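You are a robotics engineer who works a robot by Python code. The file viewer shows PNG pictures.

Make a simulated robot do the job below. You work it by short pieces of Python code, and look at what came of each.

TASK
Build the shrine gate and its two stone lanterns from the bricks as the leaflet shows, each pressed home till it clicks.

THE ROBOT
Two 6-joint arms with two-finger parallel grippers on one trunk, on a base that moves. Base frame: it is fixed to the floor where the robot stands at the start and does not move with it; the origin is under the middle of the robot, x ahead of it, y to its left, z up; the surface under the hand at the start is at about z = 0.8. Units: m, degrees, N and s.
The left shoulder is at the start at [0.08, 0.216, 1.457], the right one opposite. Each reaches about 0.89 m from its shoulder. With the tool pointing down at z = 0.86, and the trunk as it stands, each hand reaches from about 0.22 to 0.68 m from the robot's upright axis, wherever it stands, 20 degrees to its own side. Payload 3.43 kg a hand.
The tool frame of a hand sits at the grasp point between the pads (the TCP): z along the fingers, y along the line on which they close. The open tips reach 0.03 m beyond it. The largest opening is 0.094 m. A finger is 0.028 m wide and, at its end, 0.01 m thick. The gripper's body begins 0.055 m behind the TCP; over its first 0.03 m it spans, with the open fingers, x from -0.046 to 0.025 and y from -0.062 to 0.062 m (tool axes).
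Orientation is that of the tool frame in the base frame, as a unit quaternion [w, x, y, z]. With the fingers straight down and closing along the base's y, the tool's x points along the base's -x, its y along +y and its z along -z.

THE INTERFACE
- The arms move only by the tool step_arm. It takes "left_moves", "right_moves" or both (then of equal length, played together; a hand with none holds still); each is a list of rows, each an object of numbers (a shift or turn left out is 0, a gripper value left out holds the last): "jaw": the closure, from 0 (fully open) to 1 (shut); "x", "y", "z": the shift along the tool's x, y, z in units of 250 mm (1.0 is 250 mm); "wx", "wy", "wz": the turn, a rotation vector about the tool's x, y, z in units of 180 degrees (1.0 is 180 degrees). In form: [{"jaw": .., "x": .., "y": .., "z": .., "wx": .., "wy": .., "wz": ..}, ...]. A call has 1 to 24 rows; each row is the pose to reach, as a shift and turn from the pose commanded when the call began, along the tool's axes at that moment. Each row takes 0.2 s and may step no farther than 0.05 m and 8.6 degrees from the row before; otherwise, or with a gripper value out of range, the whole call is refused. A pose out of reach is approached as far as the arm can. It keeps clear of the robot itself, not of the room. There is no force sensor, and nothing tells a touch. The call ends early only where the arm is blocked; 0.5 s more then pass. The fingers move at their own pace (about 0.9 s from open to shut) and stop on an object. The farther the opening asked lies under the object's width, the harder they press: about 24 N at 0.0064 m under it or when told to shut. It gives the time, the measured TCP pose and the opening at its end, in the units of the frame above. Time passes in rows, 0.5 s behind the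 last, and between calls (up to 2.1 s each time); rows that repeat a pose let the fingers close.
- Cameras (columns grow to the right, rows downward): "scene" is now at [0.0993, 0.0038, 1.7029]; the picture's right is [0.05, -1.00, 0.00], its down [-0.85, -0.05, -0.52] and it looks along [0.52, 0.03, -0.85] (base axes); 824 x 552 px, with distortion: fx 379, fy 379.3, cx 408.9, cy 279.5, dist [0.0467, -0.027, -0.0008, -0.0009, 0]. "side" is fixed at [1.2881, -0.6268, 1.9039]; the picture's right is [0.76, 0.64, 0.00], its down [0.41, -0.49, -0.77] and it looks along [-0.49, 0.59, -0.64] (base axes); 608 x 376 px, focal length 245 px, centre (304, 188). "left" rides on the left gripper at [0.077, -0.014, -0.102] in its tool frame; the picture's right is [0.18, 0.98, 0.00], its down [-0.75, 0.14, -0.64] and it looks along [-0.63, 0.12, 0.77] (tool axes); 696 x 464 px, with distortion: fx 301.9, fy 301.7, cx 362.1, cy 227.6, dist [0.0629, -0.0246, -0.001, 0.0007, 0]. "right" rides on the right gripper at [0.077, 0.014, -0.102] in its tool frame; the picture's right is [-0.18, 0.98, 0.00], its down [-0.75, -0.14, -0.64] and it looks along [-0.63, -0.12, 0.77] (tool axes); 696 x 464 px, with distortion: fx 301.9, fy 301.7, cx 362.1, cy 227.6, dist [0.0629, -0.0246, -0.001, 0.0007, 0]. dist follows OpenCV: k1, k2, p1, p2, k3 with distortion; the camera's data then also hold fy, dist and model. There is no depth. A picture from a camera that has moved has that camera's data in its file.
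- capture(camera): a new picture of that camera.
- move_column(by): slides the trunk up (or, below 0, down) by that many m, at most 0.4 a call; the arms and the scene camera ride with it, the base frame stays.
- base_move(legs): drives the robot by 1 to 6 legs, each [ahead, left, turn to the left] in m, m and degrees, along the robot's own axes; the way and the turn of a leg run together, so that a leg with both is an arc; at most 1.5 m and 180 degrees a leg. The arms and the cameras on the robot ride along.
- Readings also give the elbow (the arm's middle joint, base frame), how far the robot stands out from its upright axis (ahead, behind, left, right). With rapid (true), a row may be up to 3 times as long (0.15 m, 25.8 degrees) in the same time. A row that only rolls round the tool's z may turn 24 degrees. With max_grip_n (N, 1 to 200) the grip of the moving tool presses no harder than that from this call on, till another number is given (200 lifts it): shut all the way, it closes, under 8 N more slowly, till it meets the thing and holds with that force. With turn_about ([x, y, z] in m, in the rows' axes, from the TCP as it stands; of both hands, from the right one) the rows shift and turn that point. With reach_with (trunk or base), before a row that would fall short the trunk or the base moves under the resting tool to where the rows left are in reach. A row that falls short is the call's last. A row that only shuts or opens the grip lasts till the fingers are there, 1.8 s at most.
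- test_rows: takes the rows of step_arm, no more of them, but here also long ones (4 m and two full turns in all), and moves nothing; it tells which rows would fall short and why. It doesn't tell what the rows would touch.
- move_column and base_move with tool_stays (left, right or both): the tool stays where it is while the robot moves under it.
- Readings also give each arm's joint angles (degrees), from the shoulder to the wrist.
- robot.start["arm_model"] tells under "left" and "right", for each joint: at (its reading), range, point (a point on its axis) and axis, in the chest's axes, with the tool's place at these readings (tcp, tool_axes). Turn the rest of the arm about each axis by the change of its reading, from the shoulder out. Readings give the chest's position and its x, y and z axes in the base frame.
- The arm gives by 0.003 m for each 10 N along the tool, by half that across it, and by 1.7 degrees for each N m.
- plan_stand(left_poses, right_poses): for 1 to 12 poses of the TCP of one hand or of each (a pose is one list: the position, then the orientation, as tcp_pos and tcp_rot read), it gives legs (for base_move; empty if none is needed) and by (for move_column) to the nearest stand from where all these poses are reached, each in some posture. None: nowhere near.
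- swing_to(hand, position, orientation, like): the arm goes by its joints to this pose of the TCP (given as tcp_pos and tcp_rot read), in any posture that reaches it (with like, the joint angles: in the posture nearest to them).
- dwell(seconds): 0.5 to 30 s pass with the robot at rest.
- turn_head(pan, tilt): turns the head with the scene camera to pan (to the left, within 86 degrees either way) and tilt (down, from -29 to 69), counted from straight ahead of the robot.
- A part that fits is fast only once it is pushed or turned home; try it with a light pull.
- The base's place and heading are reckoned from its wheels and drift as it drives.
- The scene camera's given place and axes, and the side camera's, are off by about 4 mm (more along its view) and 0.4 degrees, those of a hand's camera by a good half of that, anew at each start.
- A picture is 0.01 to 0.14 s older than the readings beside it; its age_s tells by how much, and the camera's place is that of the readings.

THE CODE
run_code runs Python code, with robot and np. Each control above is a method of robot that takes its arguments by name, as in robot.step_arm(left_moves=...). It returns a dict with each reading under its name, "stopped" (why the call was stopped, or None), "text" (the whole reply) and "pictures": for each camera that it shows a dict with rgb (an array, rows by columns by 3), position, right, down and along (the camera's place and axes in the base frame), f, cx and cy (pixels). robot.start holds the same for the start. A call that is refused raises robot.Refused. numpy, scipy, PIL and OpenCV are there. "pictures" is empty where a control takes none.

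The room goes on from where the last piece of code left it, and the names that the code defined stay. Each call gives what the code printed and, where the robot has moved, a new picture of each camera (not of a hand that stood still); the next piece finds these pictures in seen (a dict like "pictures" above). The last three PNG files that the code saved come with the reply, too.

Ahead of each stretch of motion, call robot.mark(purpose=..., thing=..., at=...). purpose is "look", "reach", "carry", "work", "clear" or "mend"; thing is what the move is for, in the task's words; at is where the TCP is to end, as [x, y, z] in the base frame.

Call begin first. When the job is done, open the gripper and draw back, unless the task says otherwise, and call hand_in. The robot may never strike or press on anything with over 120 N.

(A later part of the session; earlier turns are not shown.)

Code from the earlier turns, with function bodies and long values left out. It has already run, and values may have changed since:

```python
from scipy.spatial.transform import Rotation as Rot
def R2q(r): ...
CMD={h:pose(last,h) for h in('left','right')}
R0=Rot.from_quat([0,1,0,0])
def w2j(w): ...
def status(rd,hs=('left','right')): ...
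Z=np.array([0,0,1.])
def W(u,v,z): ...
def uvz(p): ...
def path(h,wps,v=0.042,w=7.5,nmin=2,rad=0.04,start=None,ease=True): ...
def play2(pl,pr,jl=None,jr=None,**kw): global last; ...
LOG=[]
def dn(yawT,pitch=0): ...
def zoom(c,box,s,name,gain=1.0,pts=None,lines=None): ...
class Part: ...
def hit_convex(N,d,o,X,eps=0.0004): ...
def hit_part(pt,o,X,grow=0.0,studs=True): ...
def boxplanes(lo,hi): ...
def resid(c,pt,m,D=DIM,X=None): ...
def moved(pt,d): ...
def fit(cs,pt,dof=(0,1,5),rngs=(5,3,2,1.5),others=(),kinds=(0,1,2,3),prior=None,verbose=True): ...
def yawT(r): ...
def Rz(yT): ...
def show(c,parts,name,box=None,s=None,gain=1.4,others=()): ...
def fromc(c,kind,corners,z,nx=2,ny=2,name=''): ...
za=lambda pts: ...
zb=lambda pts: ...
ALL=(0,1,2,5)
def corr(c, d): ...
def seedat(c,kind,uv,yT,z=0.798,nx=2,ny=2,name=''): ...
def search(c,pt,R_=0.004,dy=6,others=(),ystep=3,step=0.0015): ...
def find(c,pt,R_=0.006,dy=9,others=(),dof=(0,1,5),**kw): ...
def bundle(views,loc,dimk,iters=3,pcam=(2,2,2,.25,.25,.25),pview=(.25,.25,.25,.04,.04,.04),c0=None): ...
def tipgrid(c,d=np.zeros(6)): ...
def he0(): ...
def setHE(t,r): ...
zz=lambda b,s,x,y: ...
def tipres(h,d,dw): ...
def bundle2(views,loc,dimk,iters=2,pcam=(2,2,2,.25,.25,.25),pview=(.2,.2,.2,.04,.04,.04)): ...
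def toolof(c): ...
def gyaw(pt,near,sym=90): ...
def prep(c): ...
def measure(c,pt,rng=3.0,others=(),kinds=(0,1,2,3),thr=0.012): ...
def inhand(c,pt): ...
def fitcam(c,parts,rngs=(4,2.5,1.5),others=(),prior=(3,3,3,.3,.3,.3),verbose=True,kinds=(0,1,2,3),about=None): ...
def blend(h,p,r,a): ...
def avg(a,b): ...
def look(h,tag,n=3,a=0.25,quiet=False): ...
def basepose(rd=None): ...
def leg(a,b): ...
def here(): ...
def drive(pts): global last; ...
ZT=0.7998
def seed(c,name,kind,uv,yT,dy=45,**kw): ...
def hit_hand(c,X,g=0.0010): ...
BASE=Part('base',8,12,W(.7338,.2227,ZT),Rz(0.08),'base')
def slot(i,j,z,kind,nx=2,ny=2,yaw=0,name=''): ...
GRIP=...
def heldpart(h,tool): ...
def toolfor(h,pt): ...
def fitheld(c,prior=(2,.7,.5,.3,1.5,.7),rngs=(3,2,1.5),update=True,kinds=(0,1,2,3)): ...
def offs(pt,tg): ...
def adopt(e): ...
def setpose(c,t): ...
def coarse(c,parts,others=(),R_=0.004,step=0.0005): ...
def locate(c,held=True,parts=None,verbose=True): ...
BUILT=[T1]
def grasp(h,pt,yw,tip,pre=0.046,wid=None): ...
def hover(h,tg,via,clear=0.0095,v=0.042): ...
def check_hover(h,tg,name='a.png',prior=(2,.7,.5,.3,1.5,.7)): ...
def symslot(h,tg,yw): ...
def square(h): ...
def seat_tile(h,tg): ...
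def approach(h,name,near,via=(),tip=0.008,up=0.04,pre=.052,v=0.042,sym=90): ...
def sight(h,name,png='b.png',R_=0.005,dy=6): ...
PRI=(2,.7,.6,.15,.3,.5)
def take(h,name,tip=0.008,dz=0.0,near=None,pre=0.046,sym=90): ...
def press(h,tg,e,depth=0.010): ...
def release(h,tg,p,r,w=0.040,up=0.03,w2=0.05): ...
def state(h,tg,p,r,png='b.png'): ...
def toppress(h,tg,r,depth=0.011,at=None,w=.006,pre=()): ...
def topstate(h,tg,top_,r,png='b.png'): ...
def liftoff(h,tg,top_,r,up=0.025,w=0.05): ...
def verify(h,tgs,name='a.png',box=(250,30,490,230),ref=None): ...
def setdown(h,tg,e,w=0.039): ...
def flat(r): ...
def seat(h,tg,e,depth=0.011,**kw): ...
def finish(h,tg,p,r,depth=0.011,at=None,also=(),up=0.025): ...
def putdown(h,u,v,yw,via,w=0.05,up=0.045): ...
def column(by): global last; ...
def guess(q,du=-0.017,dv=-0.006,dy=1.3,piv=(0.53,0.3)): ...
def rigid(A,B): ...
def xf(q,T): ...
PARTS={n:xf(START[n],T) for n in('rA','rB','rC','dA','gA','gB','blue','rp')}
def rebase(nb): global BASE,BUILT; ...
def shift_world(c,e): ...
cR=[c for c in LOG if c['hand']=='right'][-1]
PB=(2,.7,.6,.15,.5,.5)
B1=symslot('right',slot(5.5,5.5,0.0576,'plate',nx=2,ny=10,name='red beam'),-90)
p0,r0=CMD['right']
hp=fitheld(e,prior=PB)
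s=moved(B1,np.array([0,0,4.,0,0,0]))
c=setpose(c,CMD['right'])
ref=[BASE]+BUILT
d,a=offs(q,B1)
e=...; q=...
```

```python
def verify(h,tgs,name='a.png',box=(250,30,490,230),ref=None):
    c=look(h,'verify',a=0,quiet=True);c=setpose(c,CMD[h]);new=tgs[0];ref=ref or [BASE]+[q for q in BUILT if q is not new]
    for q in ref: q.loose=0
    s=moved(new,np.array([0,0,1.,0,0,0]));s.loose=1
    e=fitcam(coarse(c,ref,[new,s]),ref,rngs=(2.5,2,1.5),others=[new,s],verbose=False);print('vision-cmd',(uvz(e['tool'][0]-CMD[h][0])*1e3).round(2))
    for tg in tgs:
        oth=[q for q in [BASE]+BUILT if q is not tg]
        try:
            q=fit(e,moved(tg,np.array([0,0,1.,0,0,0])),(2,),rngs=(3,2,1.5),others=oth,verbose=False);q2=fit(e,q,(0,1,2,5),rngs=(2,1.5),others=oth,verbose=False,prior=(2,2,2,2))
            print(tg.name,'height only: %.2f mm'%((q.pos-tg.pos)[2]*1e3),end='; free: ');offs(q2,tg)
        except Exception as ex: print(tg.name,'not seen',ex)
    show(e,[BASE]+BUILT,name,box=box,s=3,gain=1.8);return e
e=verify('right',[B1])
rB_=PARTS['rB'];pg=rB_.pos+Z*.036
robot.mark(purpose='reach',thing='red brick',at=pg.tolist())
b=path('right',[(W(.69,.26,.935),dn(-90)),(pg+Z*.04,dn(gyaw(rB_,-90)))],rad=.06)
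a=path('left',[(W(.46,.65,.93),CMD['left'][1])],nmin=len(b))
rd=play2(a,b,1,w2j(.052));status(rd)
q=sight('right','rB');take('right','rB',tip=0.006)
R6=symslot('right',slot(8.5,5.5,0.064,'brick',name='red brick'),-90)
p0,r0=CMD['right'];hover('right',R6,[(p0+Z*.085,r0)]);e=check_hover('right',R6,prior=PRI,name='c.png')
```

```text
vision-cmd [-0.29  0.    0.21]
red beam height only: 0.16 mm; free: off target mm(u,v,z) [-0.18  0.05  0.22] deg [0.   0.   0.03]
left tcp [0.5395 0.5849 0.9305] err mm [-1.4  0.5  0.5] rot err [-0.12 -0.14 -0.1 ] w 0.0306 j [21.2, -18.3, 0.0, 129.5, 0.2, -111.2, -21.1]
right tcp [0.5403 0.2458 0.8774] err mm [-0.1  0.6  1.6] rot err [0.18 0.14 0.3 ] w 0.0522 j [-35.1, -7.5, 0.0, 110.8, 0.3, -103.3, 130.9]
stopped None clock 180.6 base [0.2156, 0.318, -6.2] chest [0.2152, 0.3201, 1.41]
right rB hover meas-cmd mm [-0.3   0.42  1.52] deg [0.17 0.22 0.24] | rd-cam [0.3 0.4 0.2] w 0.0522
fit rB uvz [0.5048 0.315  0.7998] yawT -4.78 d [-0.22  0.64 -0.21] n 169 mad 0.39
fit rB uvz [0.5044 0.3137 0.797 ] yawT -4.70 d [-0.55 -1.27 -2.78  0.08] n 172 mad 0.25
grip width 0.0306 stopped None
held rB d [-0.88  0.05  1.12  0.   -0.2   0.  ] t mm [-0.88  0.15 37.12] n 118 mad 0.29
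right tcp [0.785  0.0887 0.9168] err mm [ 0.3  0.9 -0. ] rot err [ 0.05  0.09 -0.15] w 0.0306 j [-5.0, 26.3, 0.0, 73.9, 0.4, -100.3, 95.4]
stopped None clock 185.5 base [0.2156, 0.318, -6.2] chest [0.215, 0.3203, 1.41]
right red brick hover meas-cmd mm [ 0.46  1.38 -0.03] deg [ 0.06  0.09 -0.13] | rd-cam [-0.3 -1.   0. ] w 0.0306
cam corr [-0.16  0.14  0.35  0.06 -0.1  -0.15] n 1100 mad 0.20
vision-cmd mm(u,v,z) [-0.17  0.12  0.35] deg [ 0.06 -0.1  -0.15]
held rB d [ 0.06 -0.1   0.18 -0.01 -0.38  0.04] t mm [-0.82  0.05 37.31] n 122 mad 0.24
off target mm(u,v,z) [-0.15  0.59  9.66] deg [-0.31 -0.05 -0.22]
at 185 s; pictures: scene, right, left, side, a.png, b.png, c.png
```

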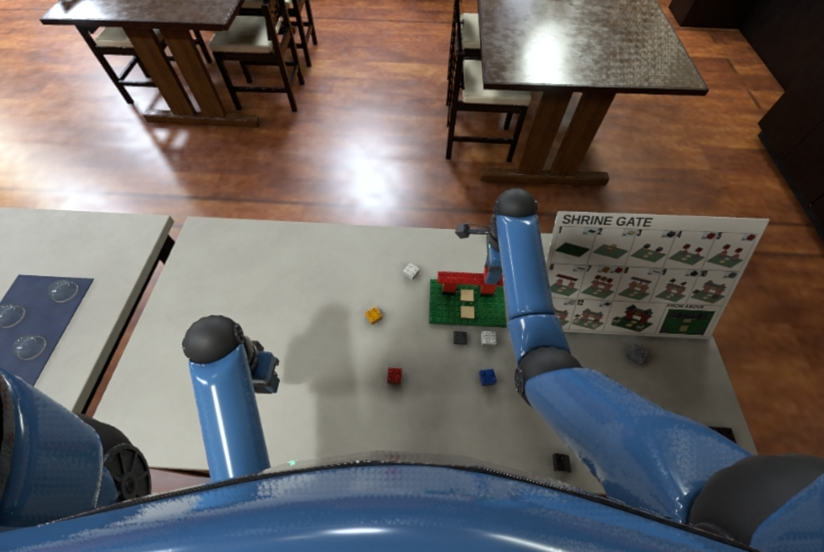

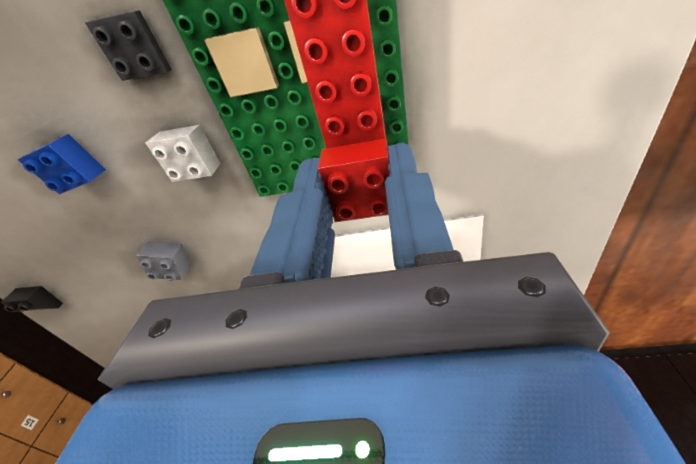

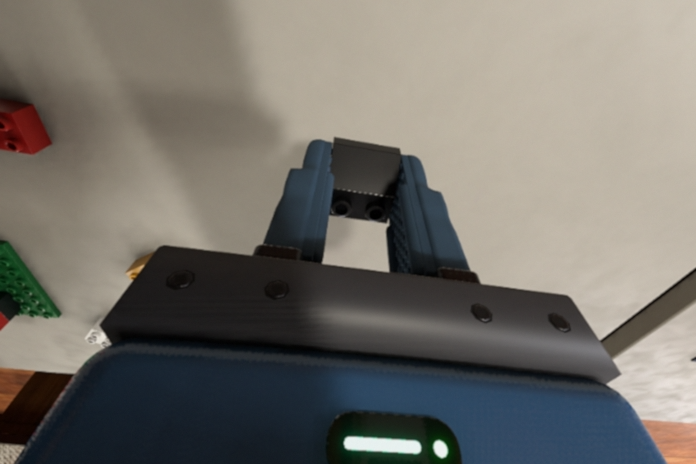

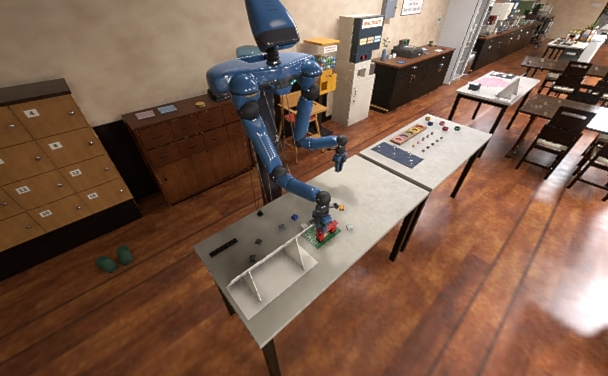

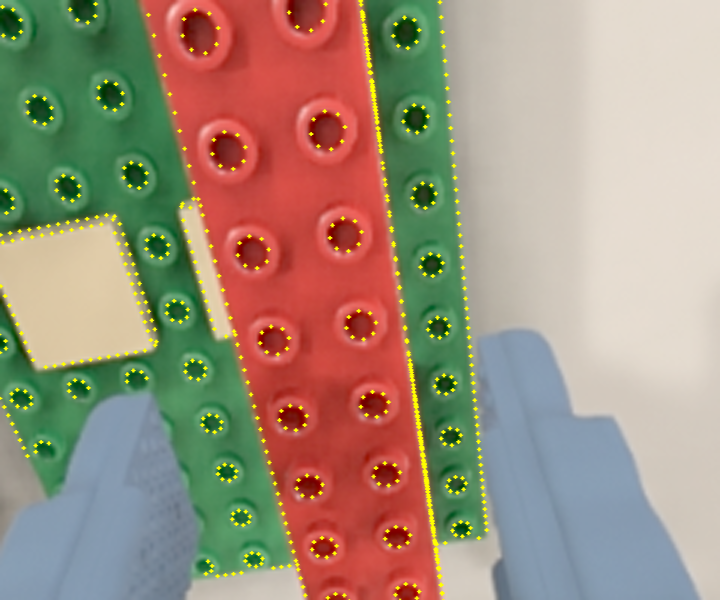

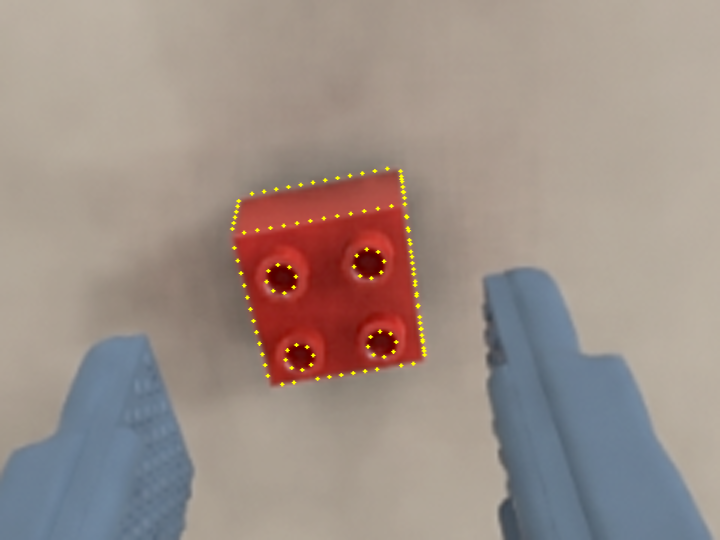

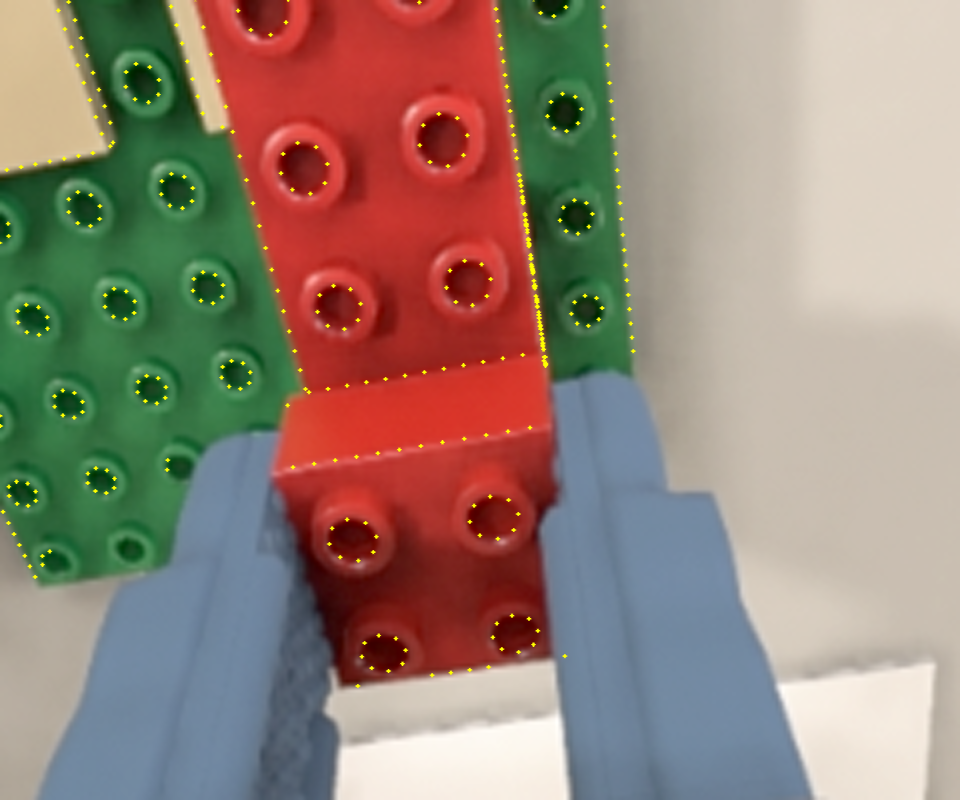

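```python
def level(h):
    g=GRIP[h];rr=R0*g['r'];a=rr.as_euler('zyx');g['r']=R0.inv()*Rot.from_euler('z',a[0])
level('right');hp=fitheld(e,prior=(2,.7,2,.05,.05,.2));offs(hp,R6)
def sight(h,name,png='b.png',R_=0.005,dy=6):
    pt=PARTS[name].copy();pt.pos[2]=ZT;c=look(h,name+' hover');q=find(c,pt,R_,dy);q2=fit(c,q,ALL,rngs=(2,1.5))
    m=avg(c['camtool'],c['tcp'])[0][2]-c['tool'][0][2]
    q.pos[2]=ZT+0.5*(q2.pos[2]-ZT)-0.5*m;q=fit(c,q,rngs=(2,1.5));PARTS[name]=q
    show(c,[q],png,box=(250,50,490,230) if pt.ny==2 else None,s=2.5 if pt.ny==2 else None);return q
e=seat('right',R6,e,also=[B1])
if e is not None:
    q=approach('right','ye',-70,via=[(W(.725,.33,.95),dn(-75))],tip=.006)
    take('right','ye',tip=0.006)
    Y1=symslot('right',slot(5.5,5.5,0.064,'brick',name='yellow brick'),-90)
    p0,r0=CMD['right'];hover('right',Y1,[(p0+Z*.10,r0)]);e=check_hover('right',Y1,prior=(2,.7,.8,.1,.1,.4),name='c.png')
```

```text
held rB d [-0.64 -0.23  1.18 -0.   -0.01  0.02] t mm [-1.46 -0.19 38.49] n 122 mad 0.29
off target mm(u,v,z) [-0.38 -0.04  8.48] deg [ 0.26 -0.1  -0.25]
vision-cmd [-0.29 -0.97 -0.28]
set: height only 3.41; free off target mm(u,v,z) [-0.1   0.28  3.64] deg [ 0.    0.   -0.22]
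right tcp [0.7858 0.0864 0.9225] err mm [ 1.1 -0.7  9.6] rot err [-0.09 -0.24  0.42] w 0.0052 j [-4.9, 26.7, 0.0, 74.3, -0.1, -100.9, 94.8]
stopped None clock 189.6 base [0.2155, 0.318, -6.2] chest [0.2123, 0.3203, 1.4092]
tips vs home top mm [-0.24 -1.28  0.24] deg [-0.2  -0.36  0.14] give mm 11.2
vision-cmd [-0.68 -1.22  0.77]
red brick height only: -0.30 mm; free: off target mm(u,v,z) [0.04 0.38 0.48] deg [ 0.   0.  -0.2]
red beam height only: 0.32 mm; free: off target mm(u,v,z) [0.05 0.22 0.84] deg [0.   0.   0.07]
right tcp [0.7303 0.3762 0.8758] err mm [0.4 2.  0. ] rot err [-0.17  0.62 -0.1 ] w 0.0524 j [-37.4, 31.4, 0.0, 58.2, 0.2, -90.3, 90.4]
stopped None clock 192.9 base [0.2156, 0.318, -6.2] chest [0.2155, 0.32, 1.4103]
right ye hover meas-cmd mm [0.81 1.74 0.18] deg [-0.22  0.6  -0.12] | rd-cam [-0.9  0.6 -0.4] w 0.0524
fit ye uvz [0.6741 0.4674 0.7998] yawT 38.51 d [-0.39  0.64 -0.01] n 172 mad 0.23
fit ye uvz [0.6742 0.4671 0.7992] yawT 38.37 d [ 0.08 -0.28 -0.61 -0.13] n 177 mad 0.26
fit ye uvz [0.6742 0.4672 0.7994] yawT 38.39 d [ 0.04 -0.17 -0.12] n 175 mad 0.24
grip width 0.0306 stopped None
held ye d [ 0.09  0.09  0.55 -0.   -0.28  0.05] t mm [ 0.09  0.19 36.55] n 134 mad 0.32
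right tcp [0.7919 0.1342 0.9159] err mm [ 2.1 -0.3 -0.3] rot err [-0.02  0.42  0.13] w 0.0306 j [-10.2, 27.8, 0.0, 71.3, 0.4, -99.5, 100.2]
stopped None clock 197.6 base [0.2156, 0.318, -6.2] chest [0.2154, 0.3198, 1.4103]
right yellow brick hover meas-cmd mm [ 1.74  0.26 -0.38] deg [0.02 0.43 0.09] | rd-cam [ 0.7 -1.2  0.1] w 0.0306
cam corr [ 0.52 -0.02 -0.16  0.08  0.17 -0.07] n 1230 mad 0.21
vision-cmd mm(u,v,z) [ 1.15 -0.88 -0.16] deg [ 0.08  0.17 -0.07]
held ye d [ 0.11 -0.06  0.27 -0.01 -0.04  0.04] t mm [ 0.2   0.13 36.82] n 133 mad 0.27
off target mm(u,v,z) [ 1.31 -0.64  8.98] deg [ 0.04  0.28 -0.09]
at 198 s; pictures: scene, right, side, a.png, b.png, c.png
```

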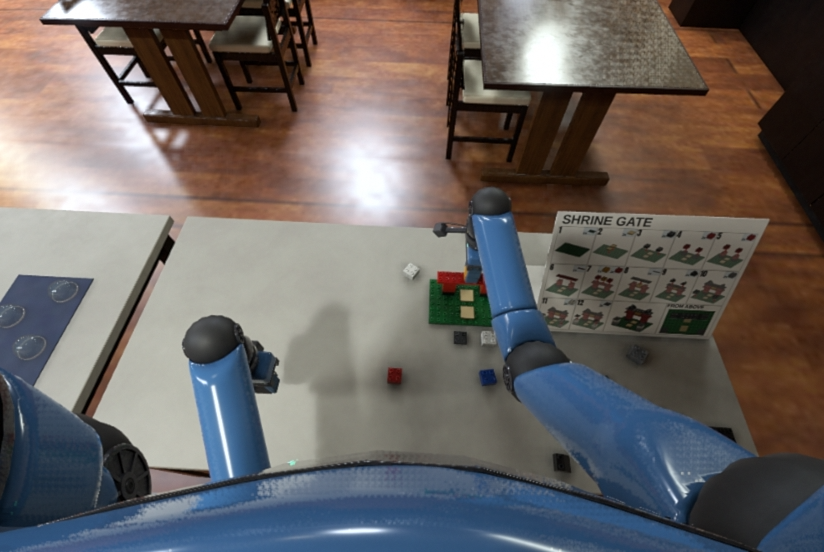

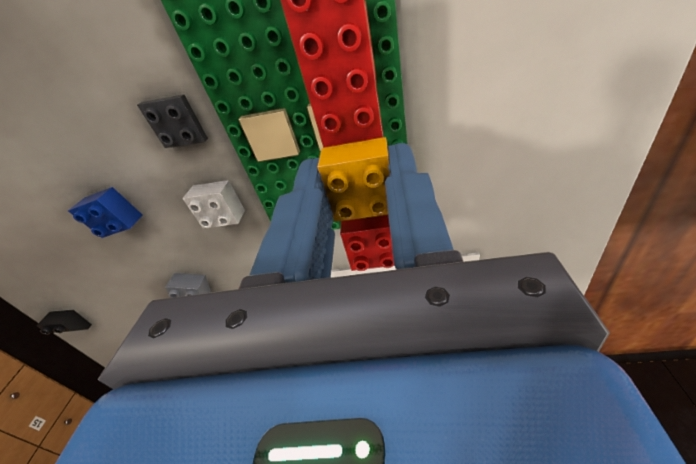

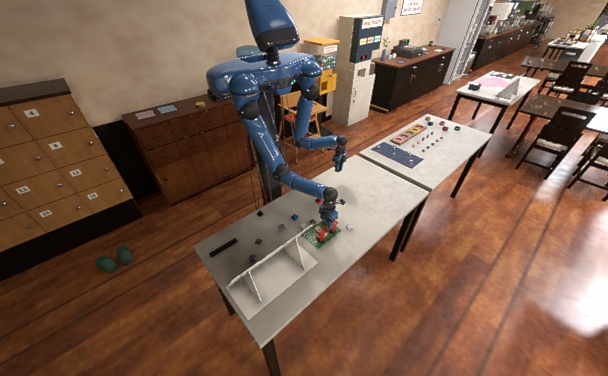

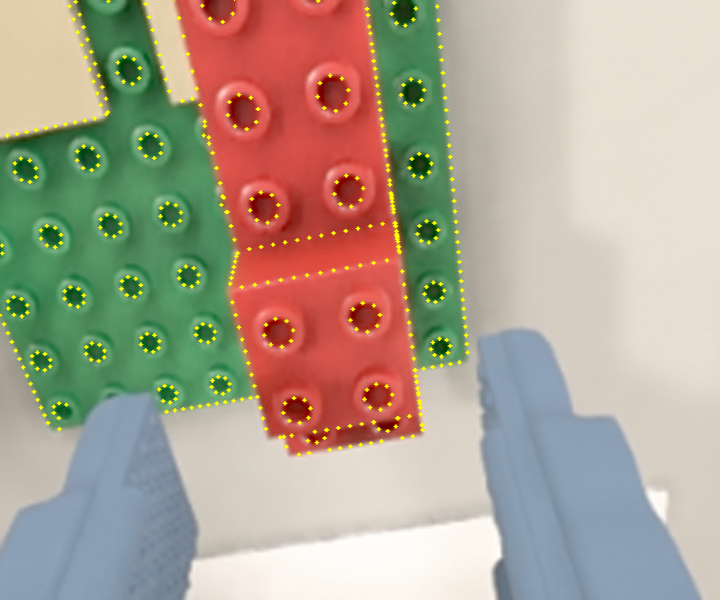

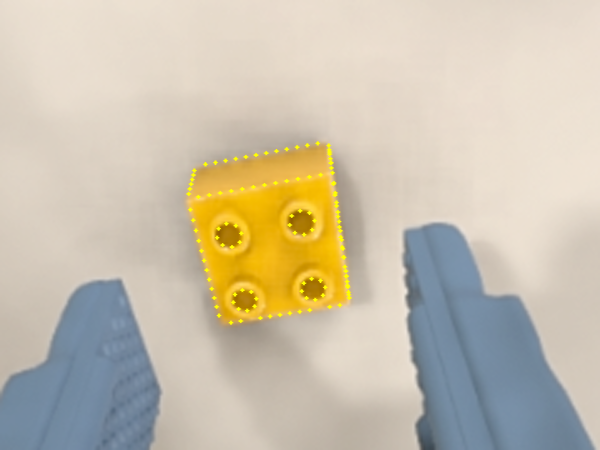

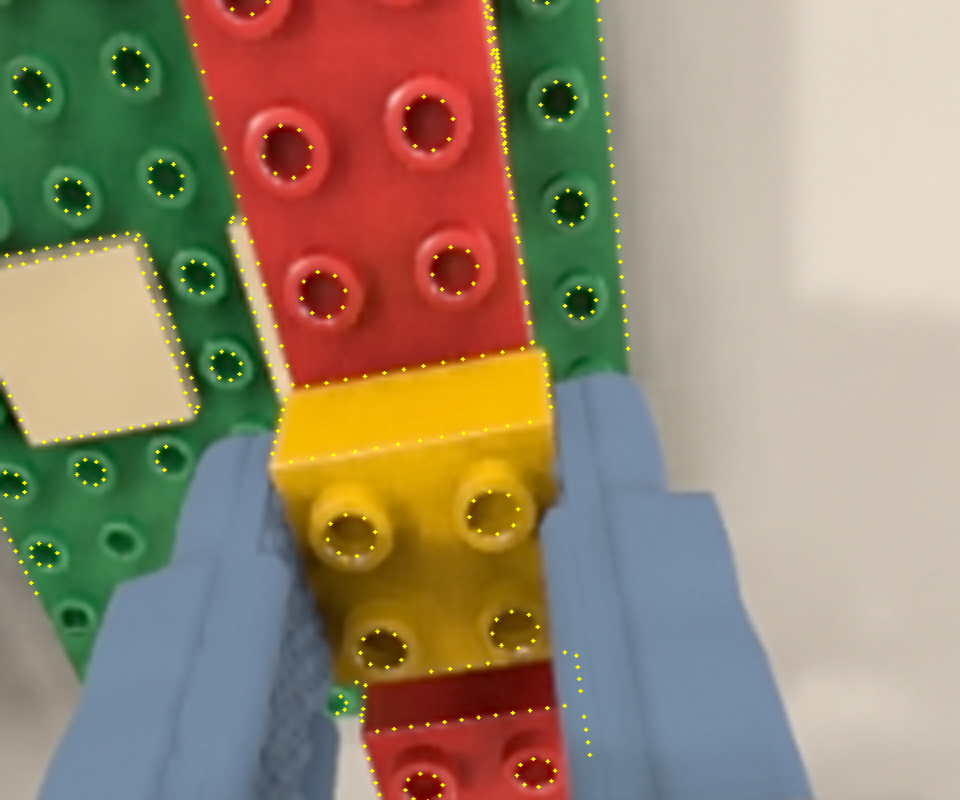

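```python
e=seat('right',Y1,e,also=[R6])
if e is not None:
    q=approach('right','rA',-90,via=[(W(.68,.30,.955),dn(-89))],tip=.006)
    take('right','rA',tip=0.006)
    R5=symslot('right',slot(2.5,5.5,0.064,'brick',name='red brick'),-90)
    p0,r0=CMD['right'];hover('right',R5,[(p0+Z*.09,r0)]);e=check_hover('right',R5,prior=(2,.7,.8,.1,.1,.4),name='c.png')
```

```text
vision-cmd [-0.03 -0.04 -0.15]
set: height only 3.02; free off target mm(u,v,z) [-0.05  0.52  3.72] deg [0.   0.   0.02]
right tcp [0.7879 0.1362 0.9245] err mm [-2.1  1.4 11.6] rot err [ 0.07 -0.25  0.18] w 0.0056 j [-10.4, 27.7, 0.0, 72.6, 0.1, -100.2, 100.4]
stopped None clock 201.9 base [0.2155, 0.318, -6.2] chest [0.2113, 0.3199, 1.4104]
tips vs home top mm [-0.86 -0.34  0.31] deg [ 0.03 -0.36  0.  ] give mm 11.3
vision-cmd [-0.56 -0.25  0.24]
yellow brick height only: 0.10 mm; free: off target mm(u,v,z) [0.04 0.37 0.87] deg [ 0.    0.   -0.06]
red brick height only: -0.09 mm; free: off target mm(u,v,z) [0.01 0.48 0.52] deg [ 0.    0.   -0.22]
right tcp [0.5741 0.3308 0.8749] err mm [-0.   2.  -0.9] rot err [ 0.08 -0.09  0.43] w 0.0522 j [-44.0, 4.1, 0.0, 97.7, -0.1, -101.8, 134.1]
stopped None clock 205.5 base [0.2156, 0.318, -6.2] chest [0.2161, 0.319, 1.4106]
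right rA hover meas-cmd mm [-0.01  2.13 -0.85] deg [-0.05 -0.09  0.45] | rd-cam [-0.1 -0.3 -0.1] w 0.0522
fit rA uvz [0.5278 0.4001 0.7998] yawT 0.72 d [-0.06 -0.09 -0.18] n 159 mad 0.25
fit rA uvz [0.5278 0.4001 0.7998] yawT 0.72 d [ 0.    0.01  0.04 -0.  ] n 158 mad 0.24
fit rA uvz [0.5278 0.4002 0.8001] yawT 0.70 d [ 0.03  0.13 -0.03] n 156 mad 0.23
grip width 0.0303 stopped None
held rA d [-0.19  0.07  1.    0.02 -0.23 -0.04] t mm [-0.19  0.17 37.  ] n 128 mad 0.29
right tcp [0.7934 0.182  0.9167] err mm [-1.8 -0.5 -0. ] rot err [-0.07 -0.13 -0.27] w 0.0303 j [-15.3, 29.2, 0.0, 69.2, 0.1, -98.3, 105.9]
stopped None clock 210.1 base [0.2156, 0.318, -6.2] chest [0.2156, 0.3198, 1.4091]
right red brick hover meas-cmd mm [-1.02 -0.47 -0.05] deg [-0.09 -0.11 -0.26] | rd-cam [-1.5 -0.2  0.1] w 0.0303
cam corr [-0.43  0.04 -0.08 -0.2  -0.09 -0.36] n 1241 mad 0.19
vision-cmd mm(u,v,z) [ 0.33 -1.93 -0.08] deg [-0.2  -0.09 -0.36]
held rA d [ 0.21 -0.04  0.15 -0.01 -0.03  0.04] t mm [ 0.03  0.13 37.15] n 132 mad 0.20
off target mm(u,v,z) [ 0.1  -2.    9.26] deg [-0.25 -0.12 -0.47]
at 210 s; pictures: scene, right, side, a.png, b.png, c.png
```

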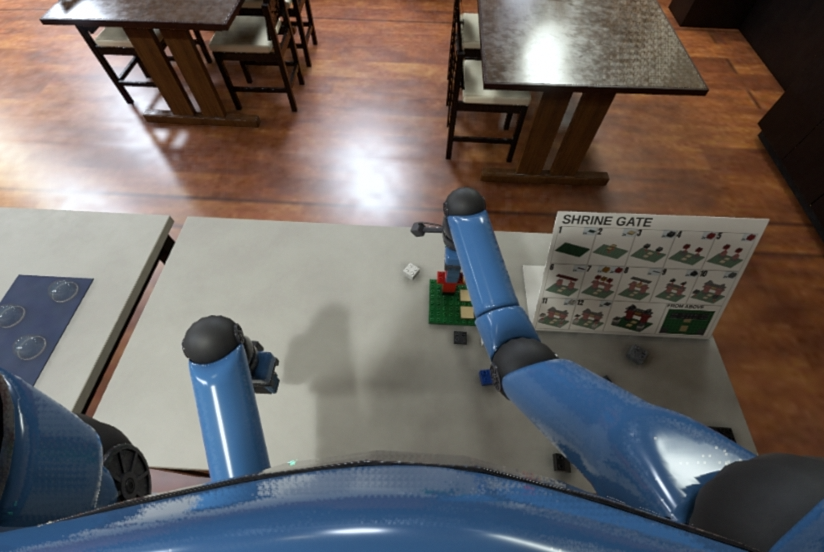

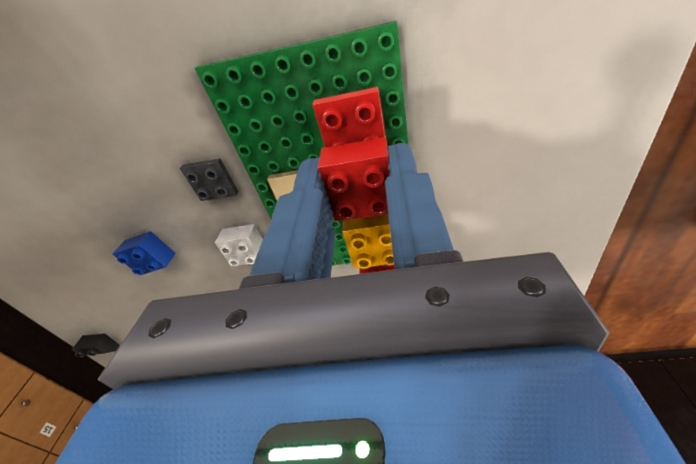

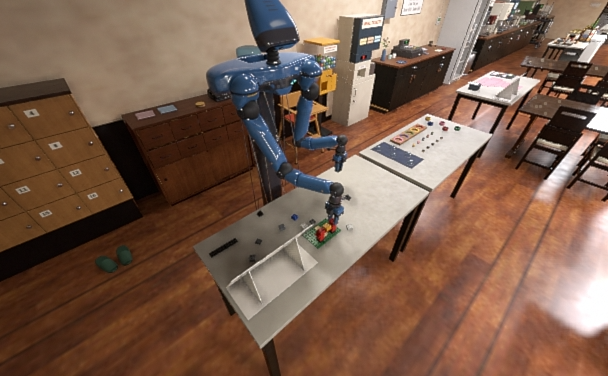

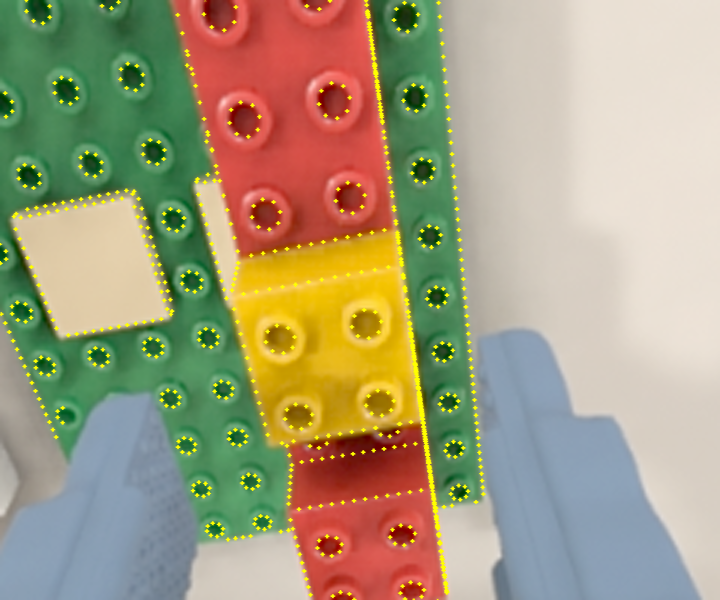

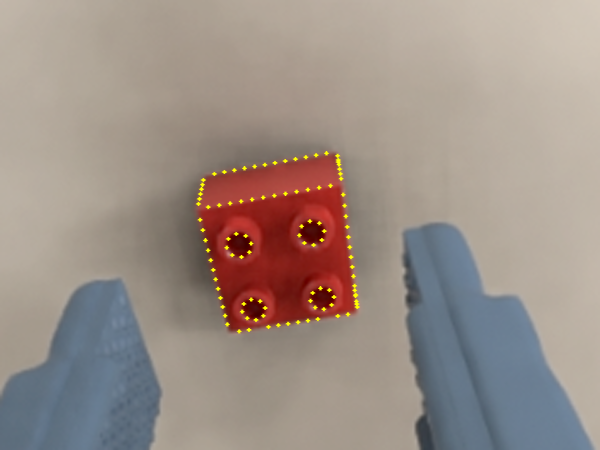

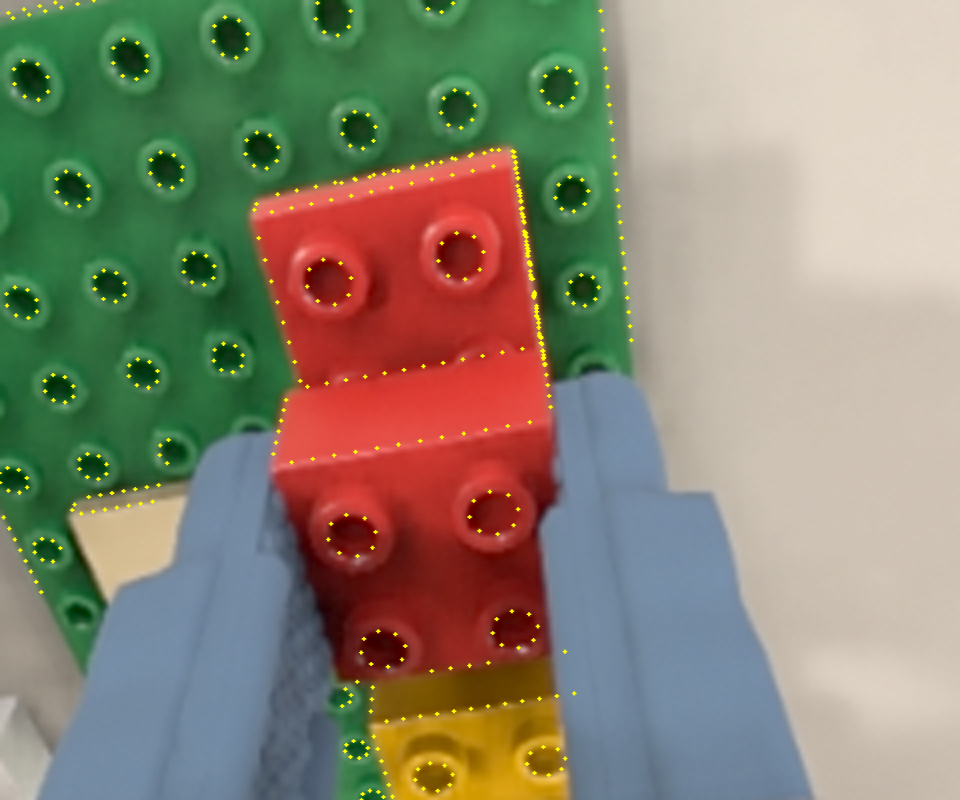

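```python
e=seat('right',R5,e,also=[Y1,B1])
if e is not None:
    q=approach('right','kp',-90,via=[(W(.64,.22,.95),dn(-89))],tip=0.0018)
```

```text
vision-cmd [-0.22  0.66 -0.59]
set: height only 3.50; free off target mm(u,v,z) [-0.28  0.49  3.77] deg [ 0.  0. -1.]
right tcp [0.7944 0.1852 0.9238] err mm [-0.9  2.7 10.9] rot err [ 0.32 -0.02  0.01] w 0.0052 j [-15.5, 30.0, 0.0, 68.8, 0.3, -98.9, 105.6]
stopped None clock 214.2 base [0.2155, 0.318, -6.2] chest [0.2122, 0.3201, 1.4101]
tips vs home top mm [-0.26  0.08  0.58] deg [ 0.23 -0.25 -0.01] give mm 11.6
vision-cmd [ 0.36 -0.39 -0.31]
red brick height only: -0.04 mm; free: off target mm(u,v,z) [0.15 0.68 1.38] deg [0.   0.   0.06]
yellow brick height only: 0.08 mm; free: off target mm(u,v,z) [0.11 0.81 1.13] deg [ 0.    0.   -0.01]
red beam height only: 0.30 mm; free: off target mm(u,v,z) [ 0.   -0.13  0.06] deg [ 0.  0. -0.]
right tcp [ 0.4262 -0.2944  0.8709] err mm [-1.4  1.8 -0.7] rot err [-0.08  0.09  0.33] w 0.0517 j [62.3, 10.5, 0.0, 89.1, 0.0, -99.6, 28.0]
stopped None clock 219.2 base [0.2156, 0.318, -6.2] chest [0.2159, 0.3199, 1.41]
right kp hover meas-cmd mm [-1.04  1.84 -0.42] deg [-0.05  0.09  0.33] | rd-cam [-0.8 -0.1 -0.6] w 0.0517
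fit kp uvz [ 0.4598 -0.2394  0.7998] yawT 0.46 d [-0.37 -0.17 -0.22] n 600 mad 0.23
fit kp uvz [ 0.4598 -0.2399  0.7991] yawT 0.48 d [-0.12 -0.44 -0.73  0.02] n 602 mad 0.20
fit kp uvz [ 0.4598 -0.2395  0.7996] yawT 0.46 d [-0.03 -0.12  0.  ] n 600 mad 0.22
at 219 s; pictures: scene, right, side, a.png, b.png
```

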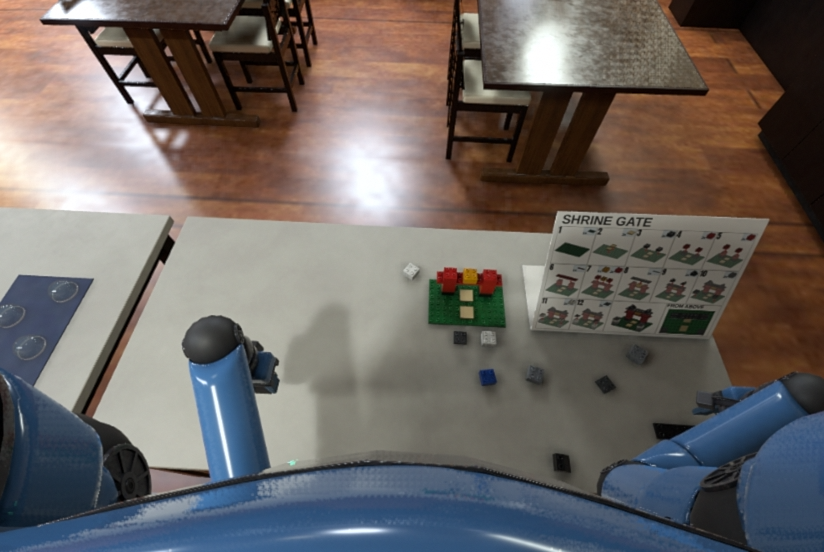

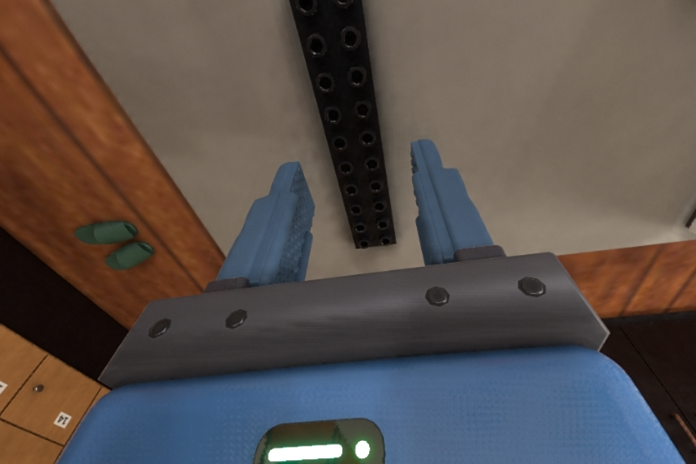

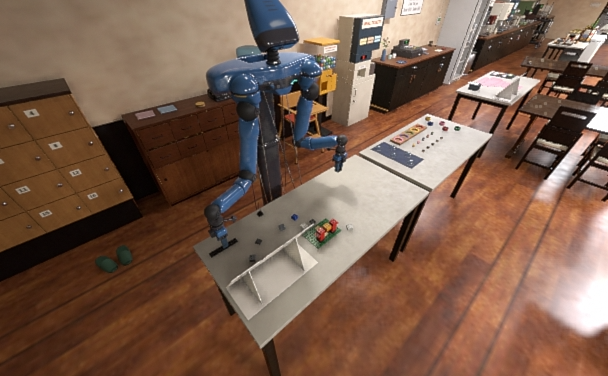

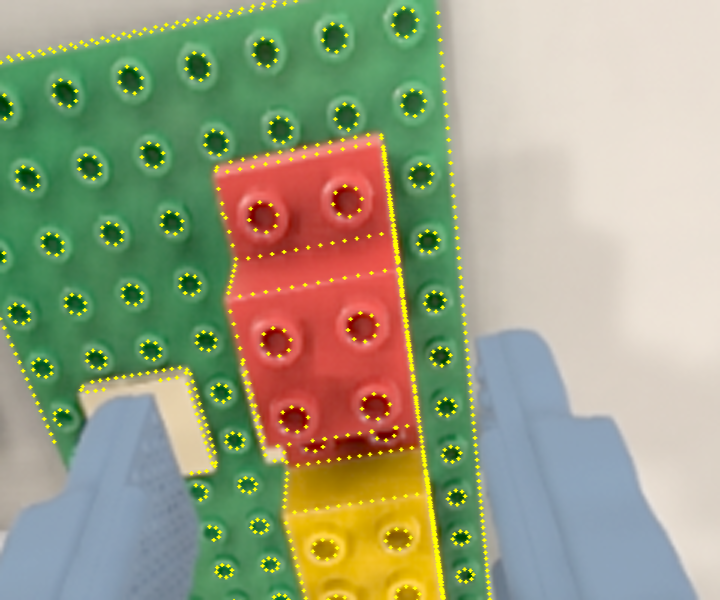

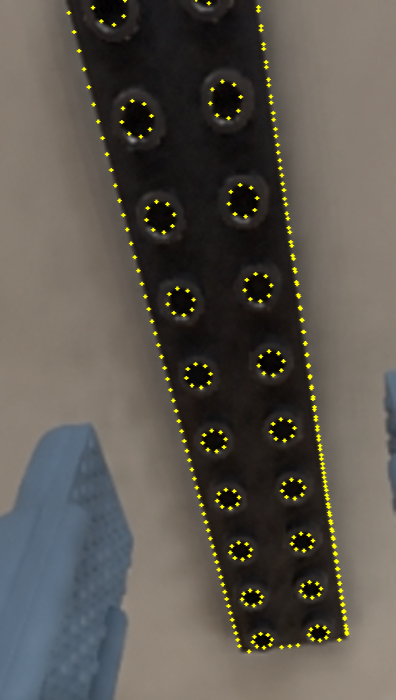

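```python
c=take('right','kp',tip=0.0016)
B2=symslot('right',slot(5.5,5.5,0.0832,'plate',nx=2,ny=10,name='black beam'),-90)
p0,r0=CMD['right'];hover('right',B2,[(p0+Z*.08,r0),(W(.63,.215,.95),dn(-89))])
c=look('right','beam hover');e=locate(c);hp=fitheld(e,prior=PB);offs(hp,B2);show(e,[BASE]+BUILT+[hp],'a.png',box=(200,0,480,280),s=3,gain=1.8);
```

```text
grip width 0.031 stopped None
held kp d [-0.22 -0.06  0.2   0.05  0.3   0.49] t mm [-0.22  0.04 31.8 ] n 463 mad 0.27
right tcp [0.7923 0.1381 0.9321] err mm [2.3 2.9 1.4] rot err [ 0.05 -0.21  0.09] w 0.031 j [-10.7, 27.7, 0.0, 74.4, -0.3, -102.0, 100.2]
stopped None clock 225.4 base [0.2156, 0.318, -6.2] chest [0.2156, 0.3199, 1.41]
right beam hover meas-cmd mm [1.55 2.46 1.13] deg [-0.02 -0.19  0.14] | rd-cam [1.5 0.9 0.5] w 0.031
cam corr [-0.54 -0.12 -0.06 -0.08 -0.32 -0.03] n 815 mad 0.17
vision-cmd mm(u,v,z) [ 0.04 -0.62  1.44] deg [-0.08 -0.32 -0.03]
held kp d [-0.3  -0.16  0.54  0.12 -0.13 -0.04] t mm [-0.53 -0.12 32.33] n 446 mad 0.23
off target mm(u,v,z) [ 0.41 -0.3  10.69] deg [-0.21 -0.24  0.04]
at 225 s; pictures: scene, right, side, a.png
```

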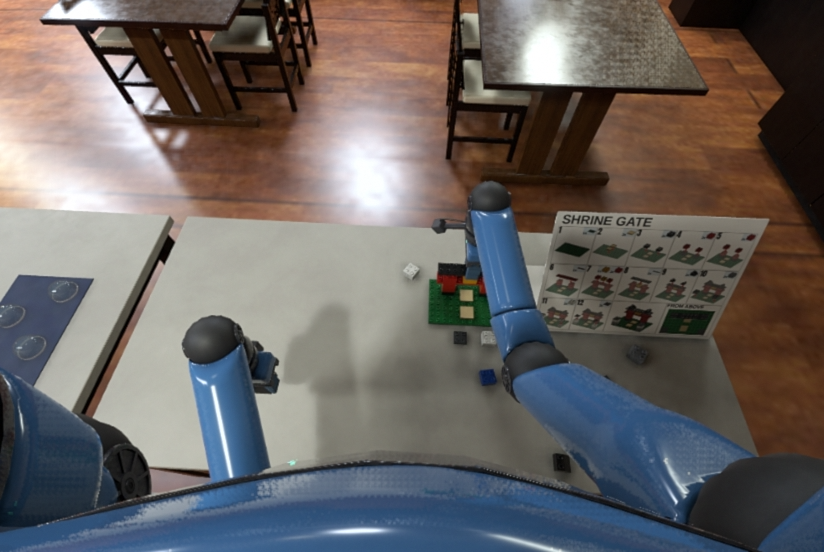

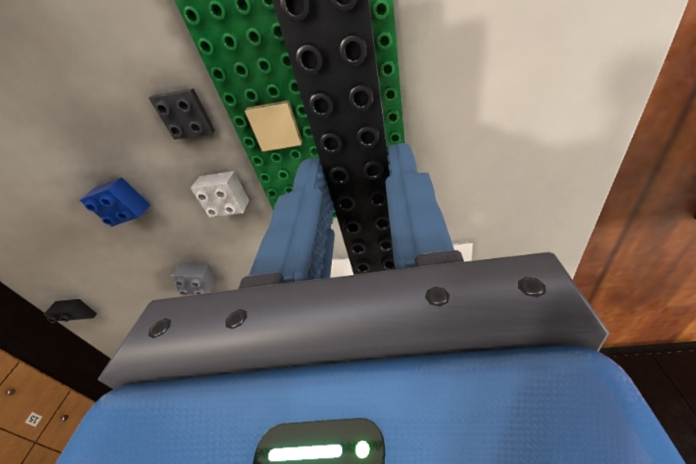

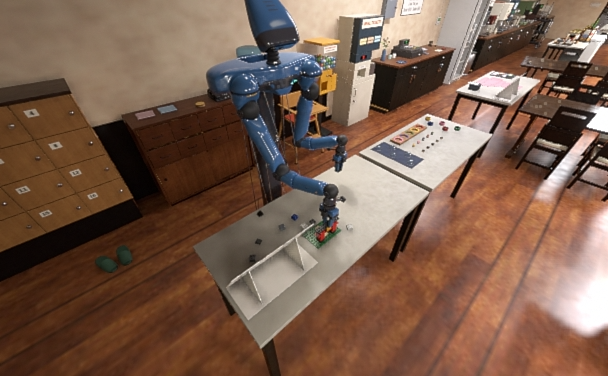

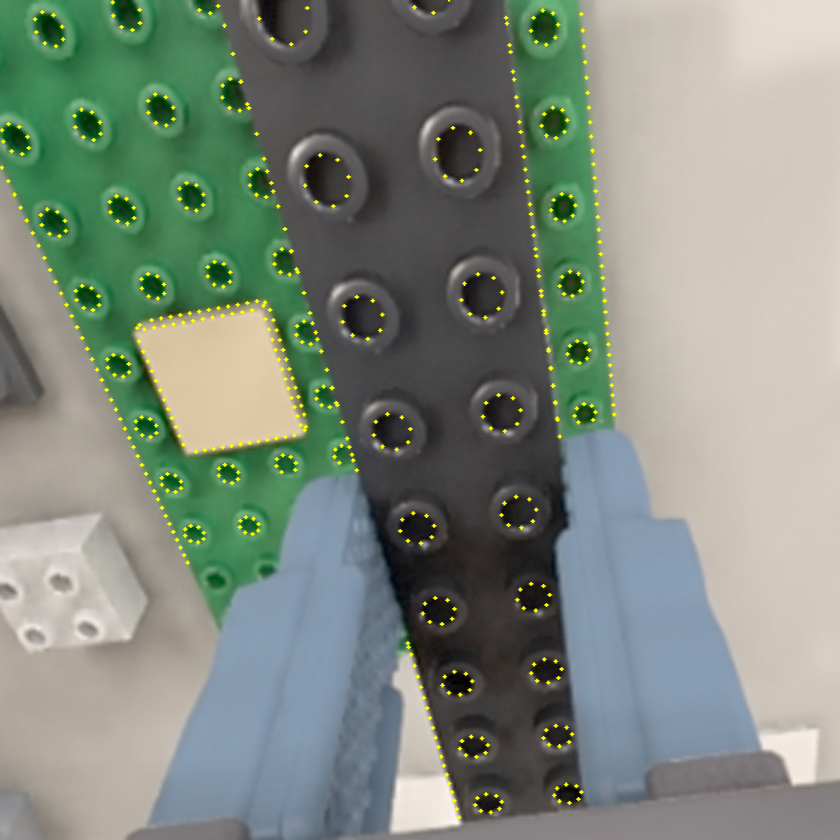

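```python
GRIP['right']['t']=np.array([-0.0002,0.0,0.03185]);hp=fitheld(e,prior=(2,.7,.1,.1,.2,.5));offs(hp,B2)
ok,p,r,e=setdown('right',B2,e)
s=moved(B2,np.array([0,0,4.,0,0,0]))
q=fit(e,s,(0,1,2,3,4,5),rngs=(2.5,2,1.5),others=BUILT);d,a=offs(q,B2)
if np.hypot(d[0],d[1])<0.9 and abs(a[2])<0.45 and d[2]<5.5:
    e=finish('right',B2,p,r,depth=0.018)
    q=fit(e,B2,(0,1,2,3,4,5),rngs=(2.5,2,1.5),others=[x for x in BUILT if x is not B2]);offs(q,B2)
```

```text
held kp d [-0.09 -0.05  0.08  0.04  0.2   0.04] t mm [-0.29 -0.05 31.93] n 448 mad 0.26
off target mm(u,v,z) [ 0.47 -0.06 11.09] deg [-0.   -0.22  0.  ]
vision-cmd [-0.73 -0.11 -0.06]
set: height only 3.79; free off target mm(u,v,z) [-0.69 -0.25  3.36] deg [0.   0.   0.21]
fit black beam uvz [0.7649 0.2364 0.8926] yawT 1.38 d [-0.8  -0.25 -0.75 -0.12  0.61  0.22] n 520 mad 0.25
off target mm(u,v,z) [-0.76 -0.34  3.25] deg [-0.12  0.61  0.22]
right tcp [0.7897 0.1358 0.9299] err mm [-0.3  1.  17.6] rot err [ 0.08 -0.09  0.18] w 0.0059 j [-10.3, 28.3, 0.0, 72.6, 0.1, -100.9, 100.4]
stopped None clock 229.0 base [0.2155, 0.318, -6.2] chest [0.2105, 0.3208, 1.4096]
tips vs home top mm [-0.64  0.45  0.65] deg [-0.1  -0.6   0.09] give mm 18.6
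vision-cmd [-0.55 -0.25 -0.09]
black beam height only: 0.29 mm; free: off target mm(u,v,z) [-0.57 -0.31 -0.26] deg [0.   0.   0.15]
fit black beam uvz [0.765  0.2363 0.8889] yawT 1.33 d [-0.75 -0.35 -0.52 -0.12  0.72  0.17] n 540 mad 0.24
off target mm(u,v,z) [-0.7  -0.43 -0.52] deg [-0.12  0.72  0.17]
at 231 s; pictures: scene, right, side, b.png, a.png
```

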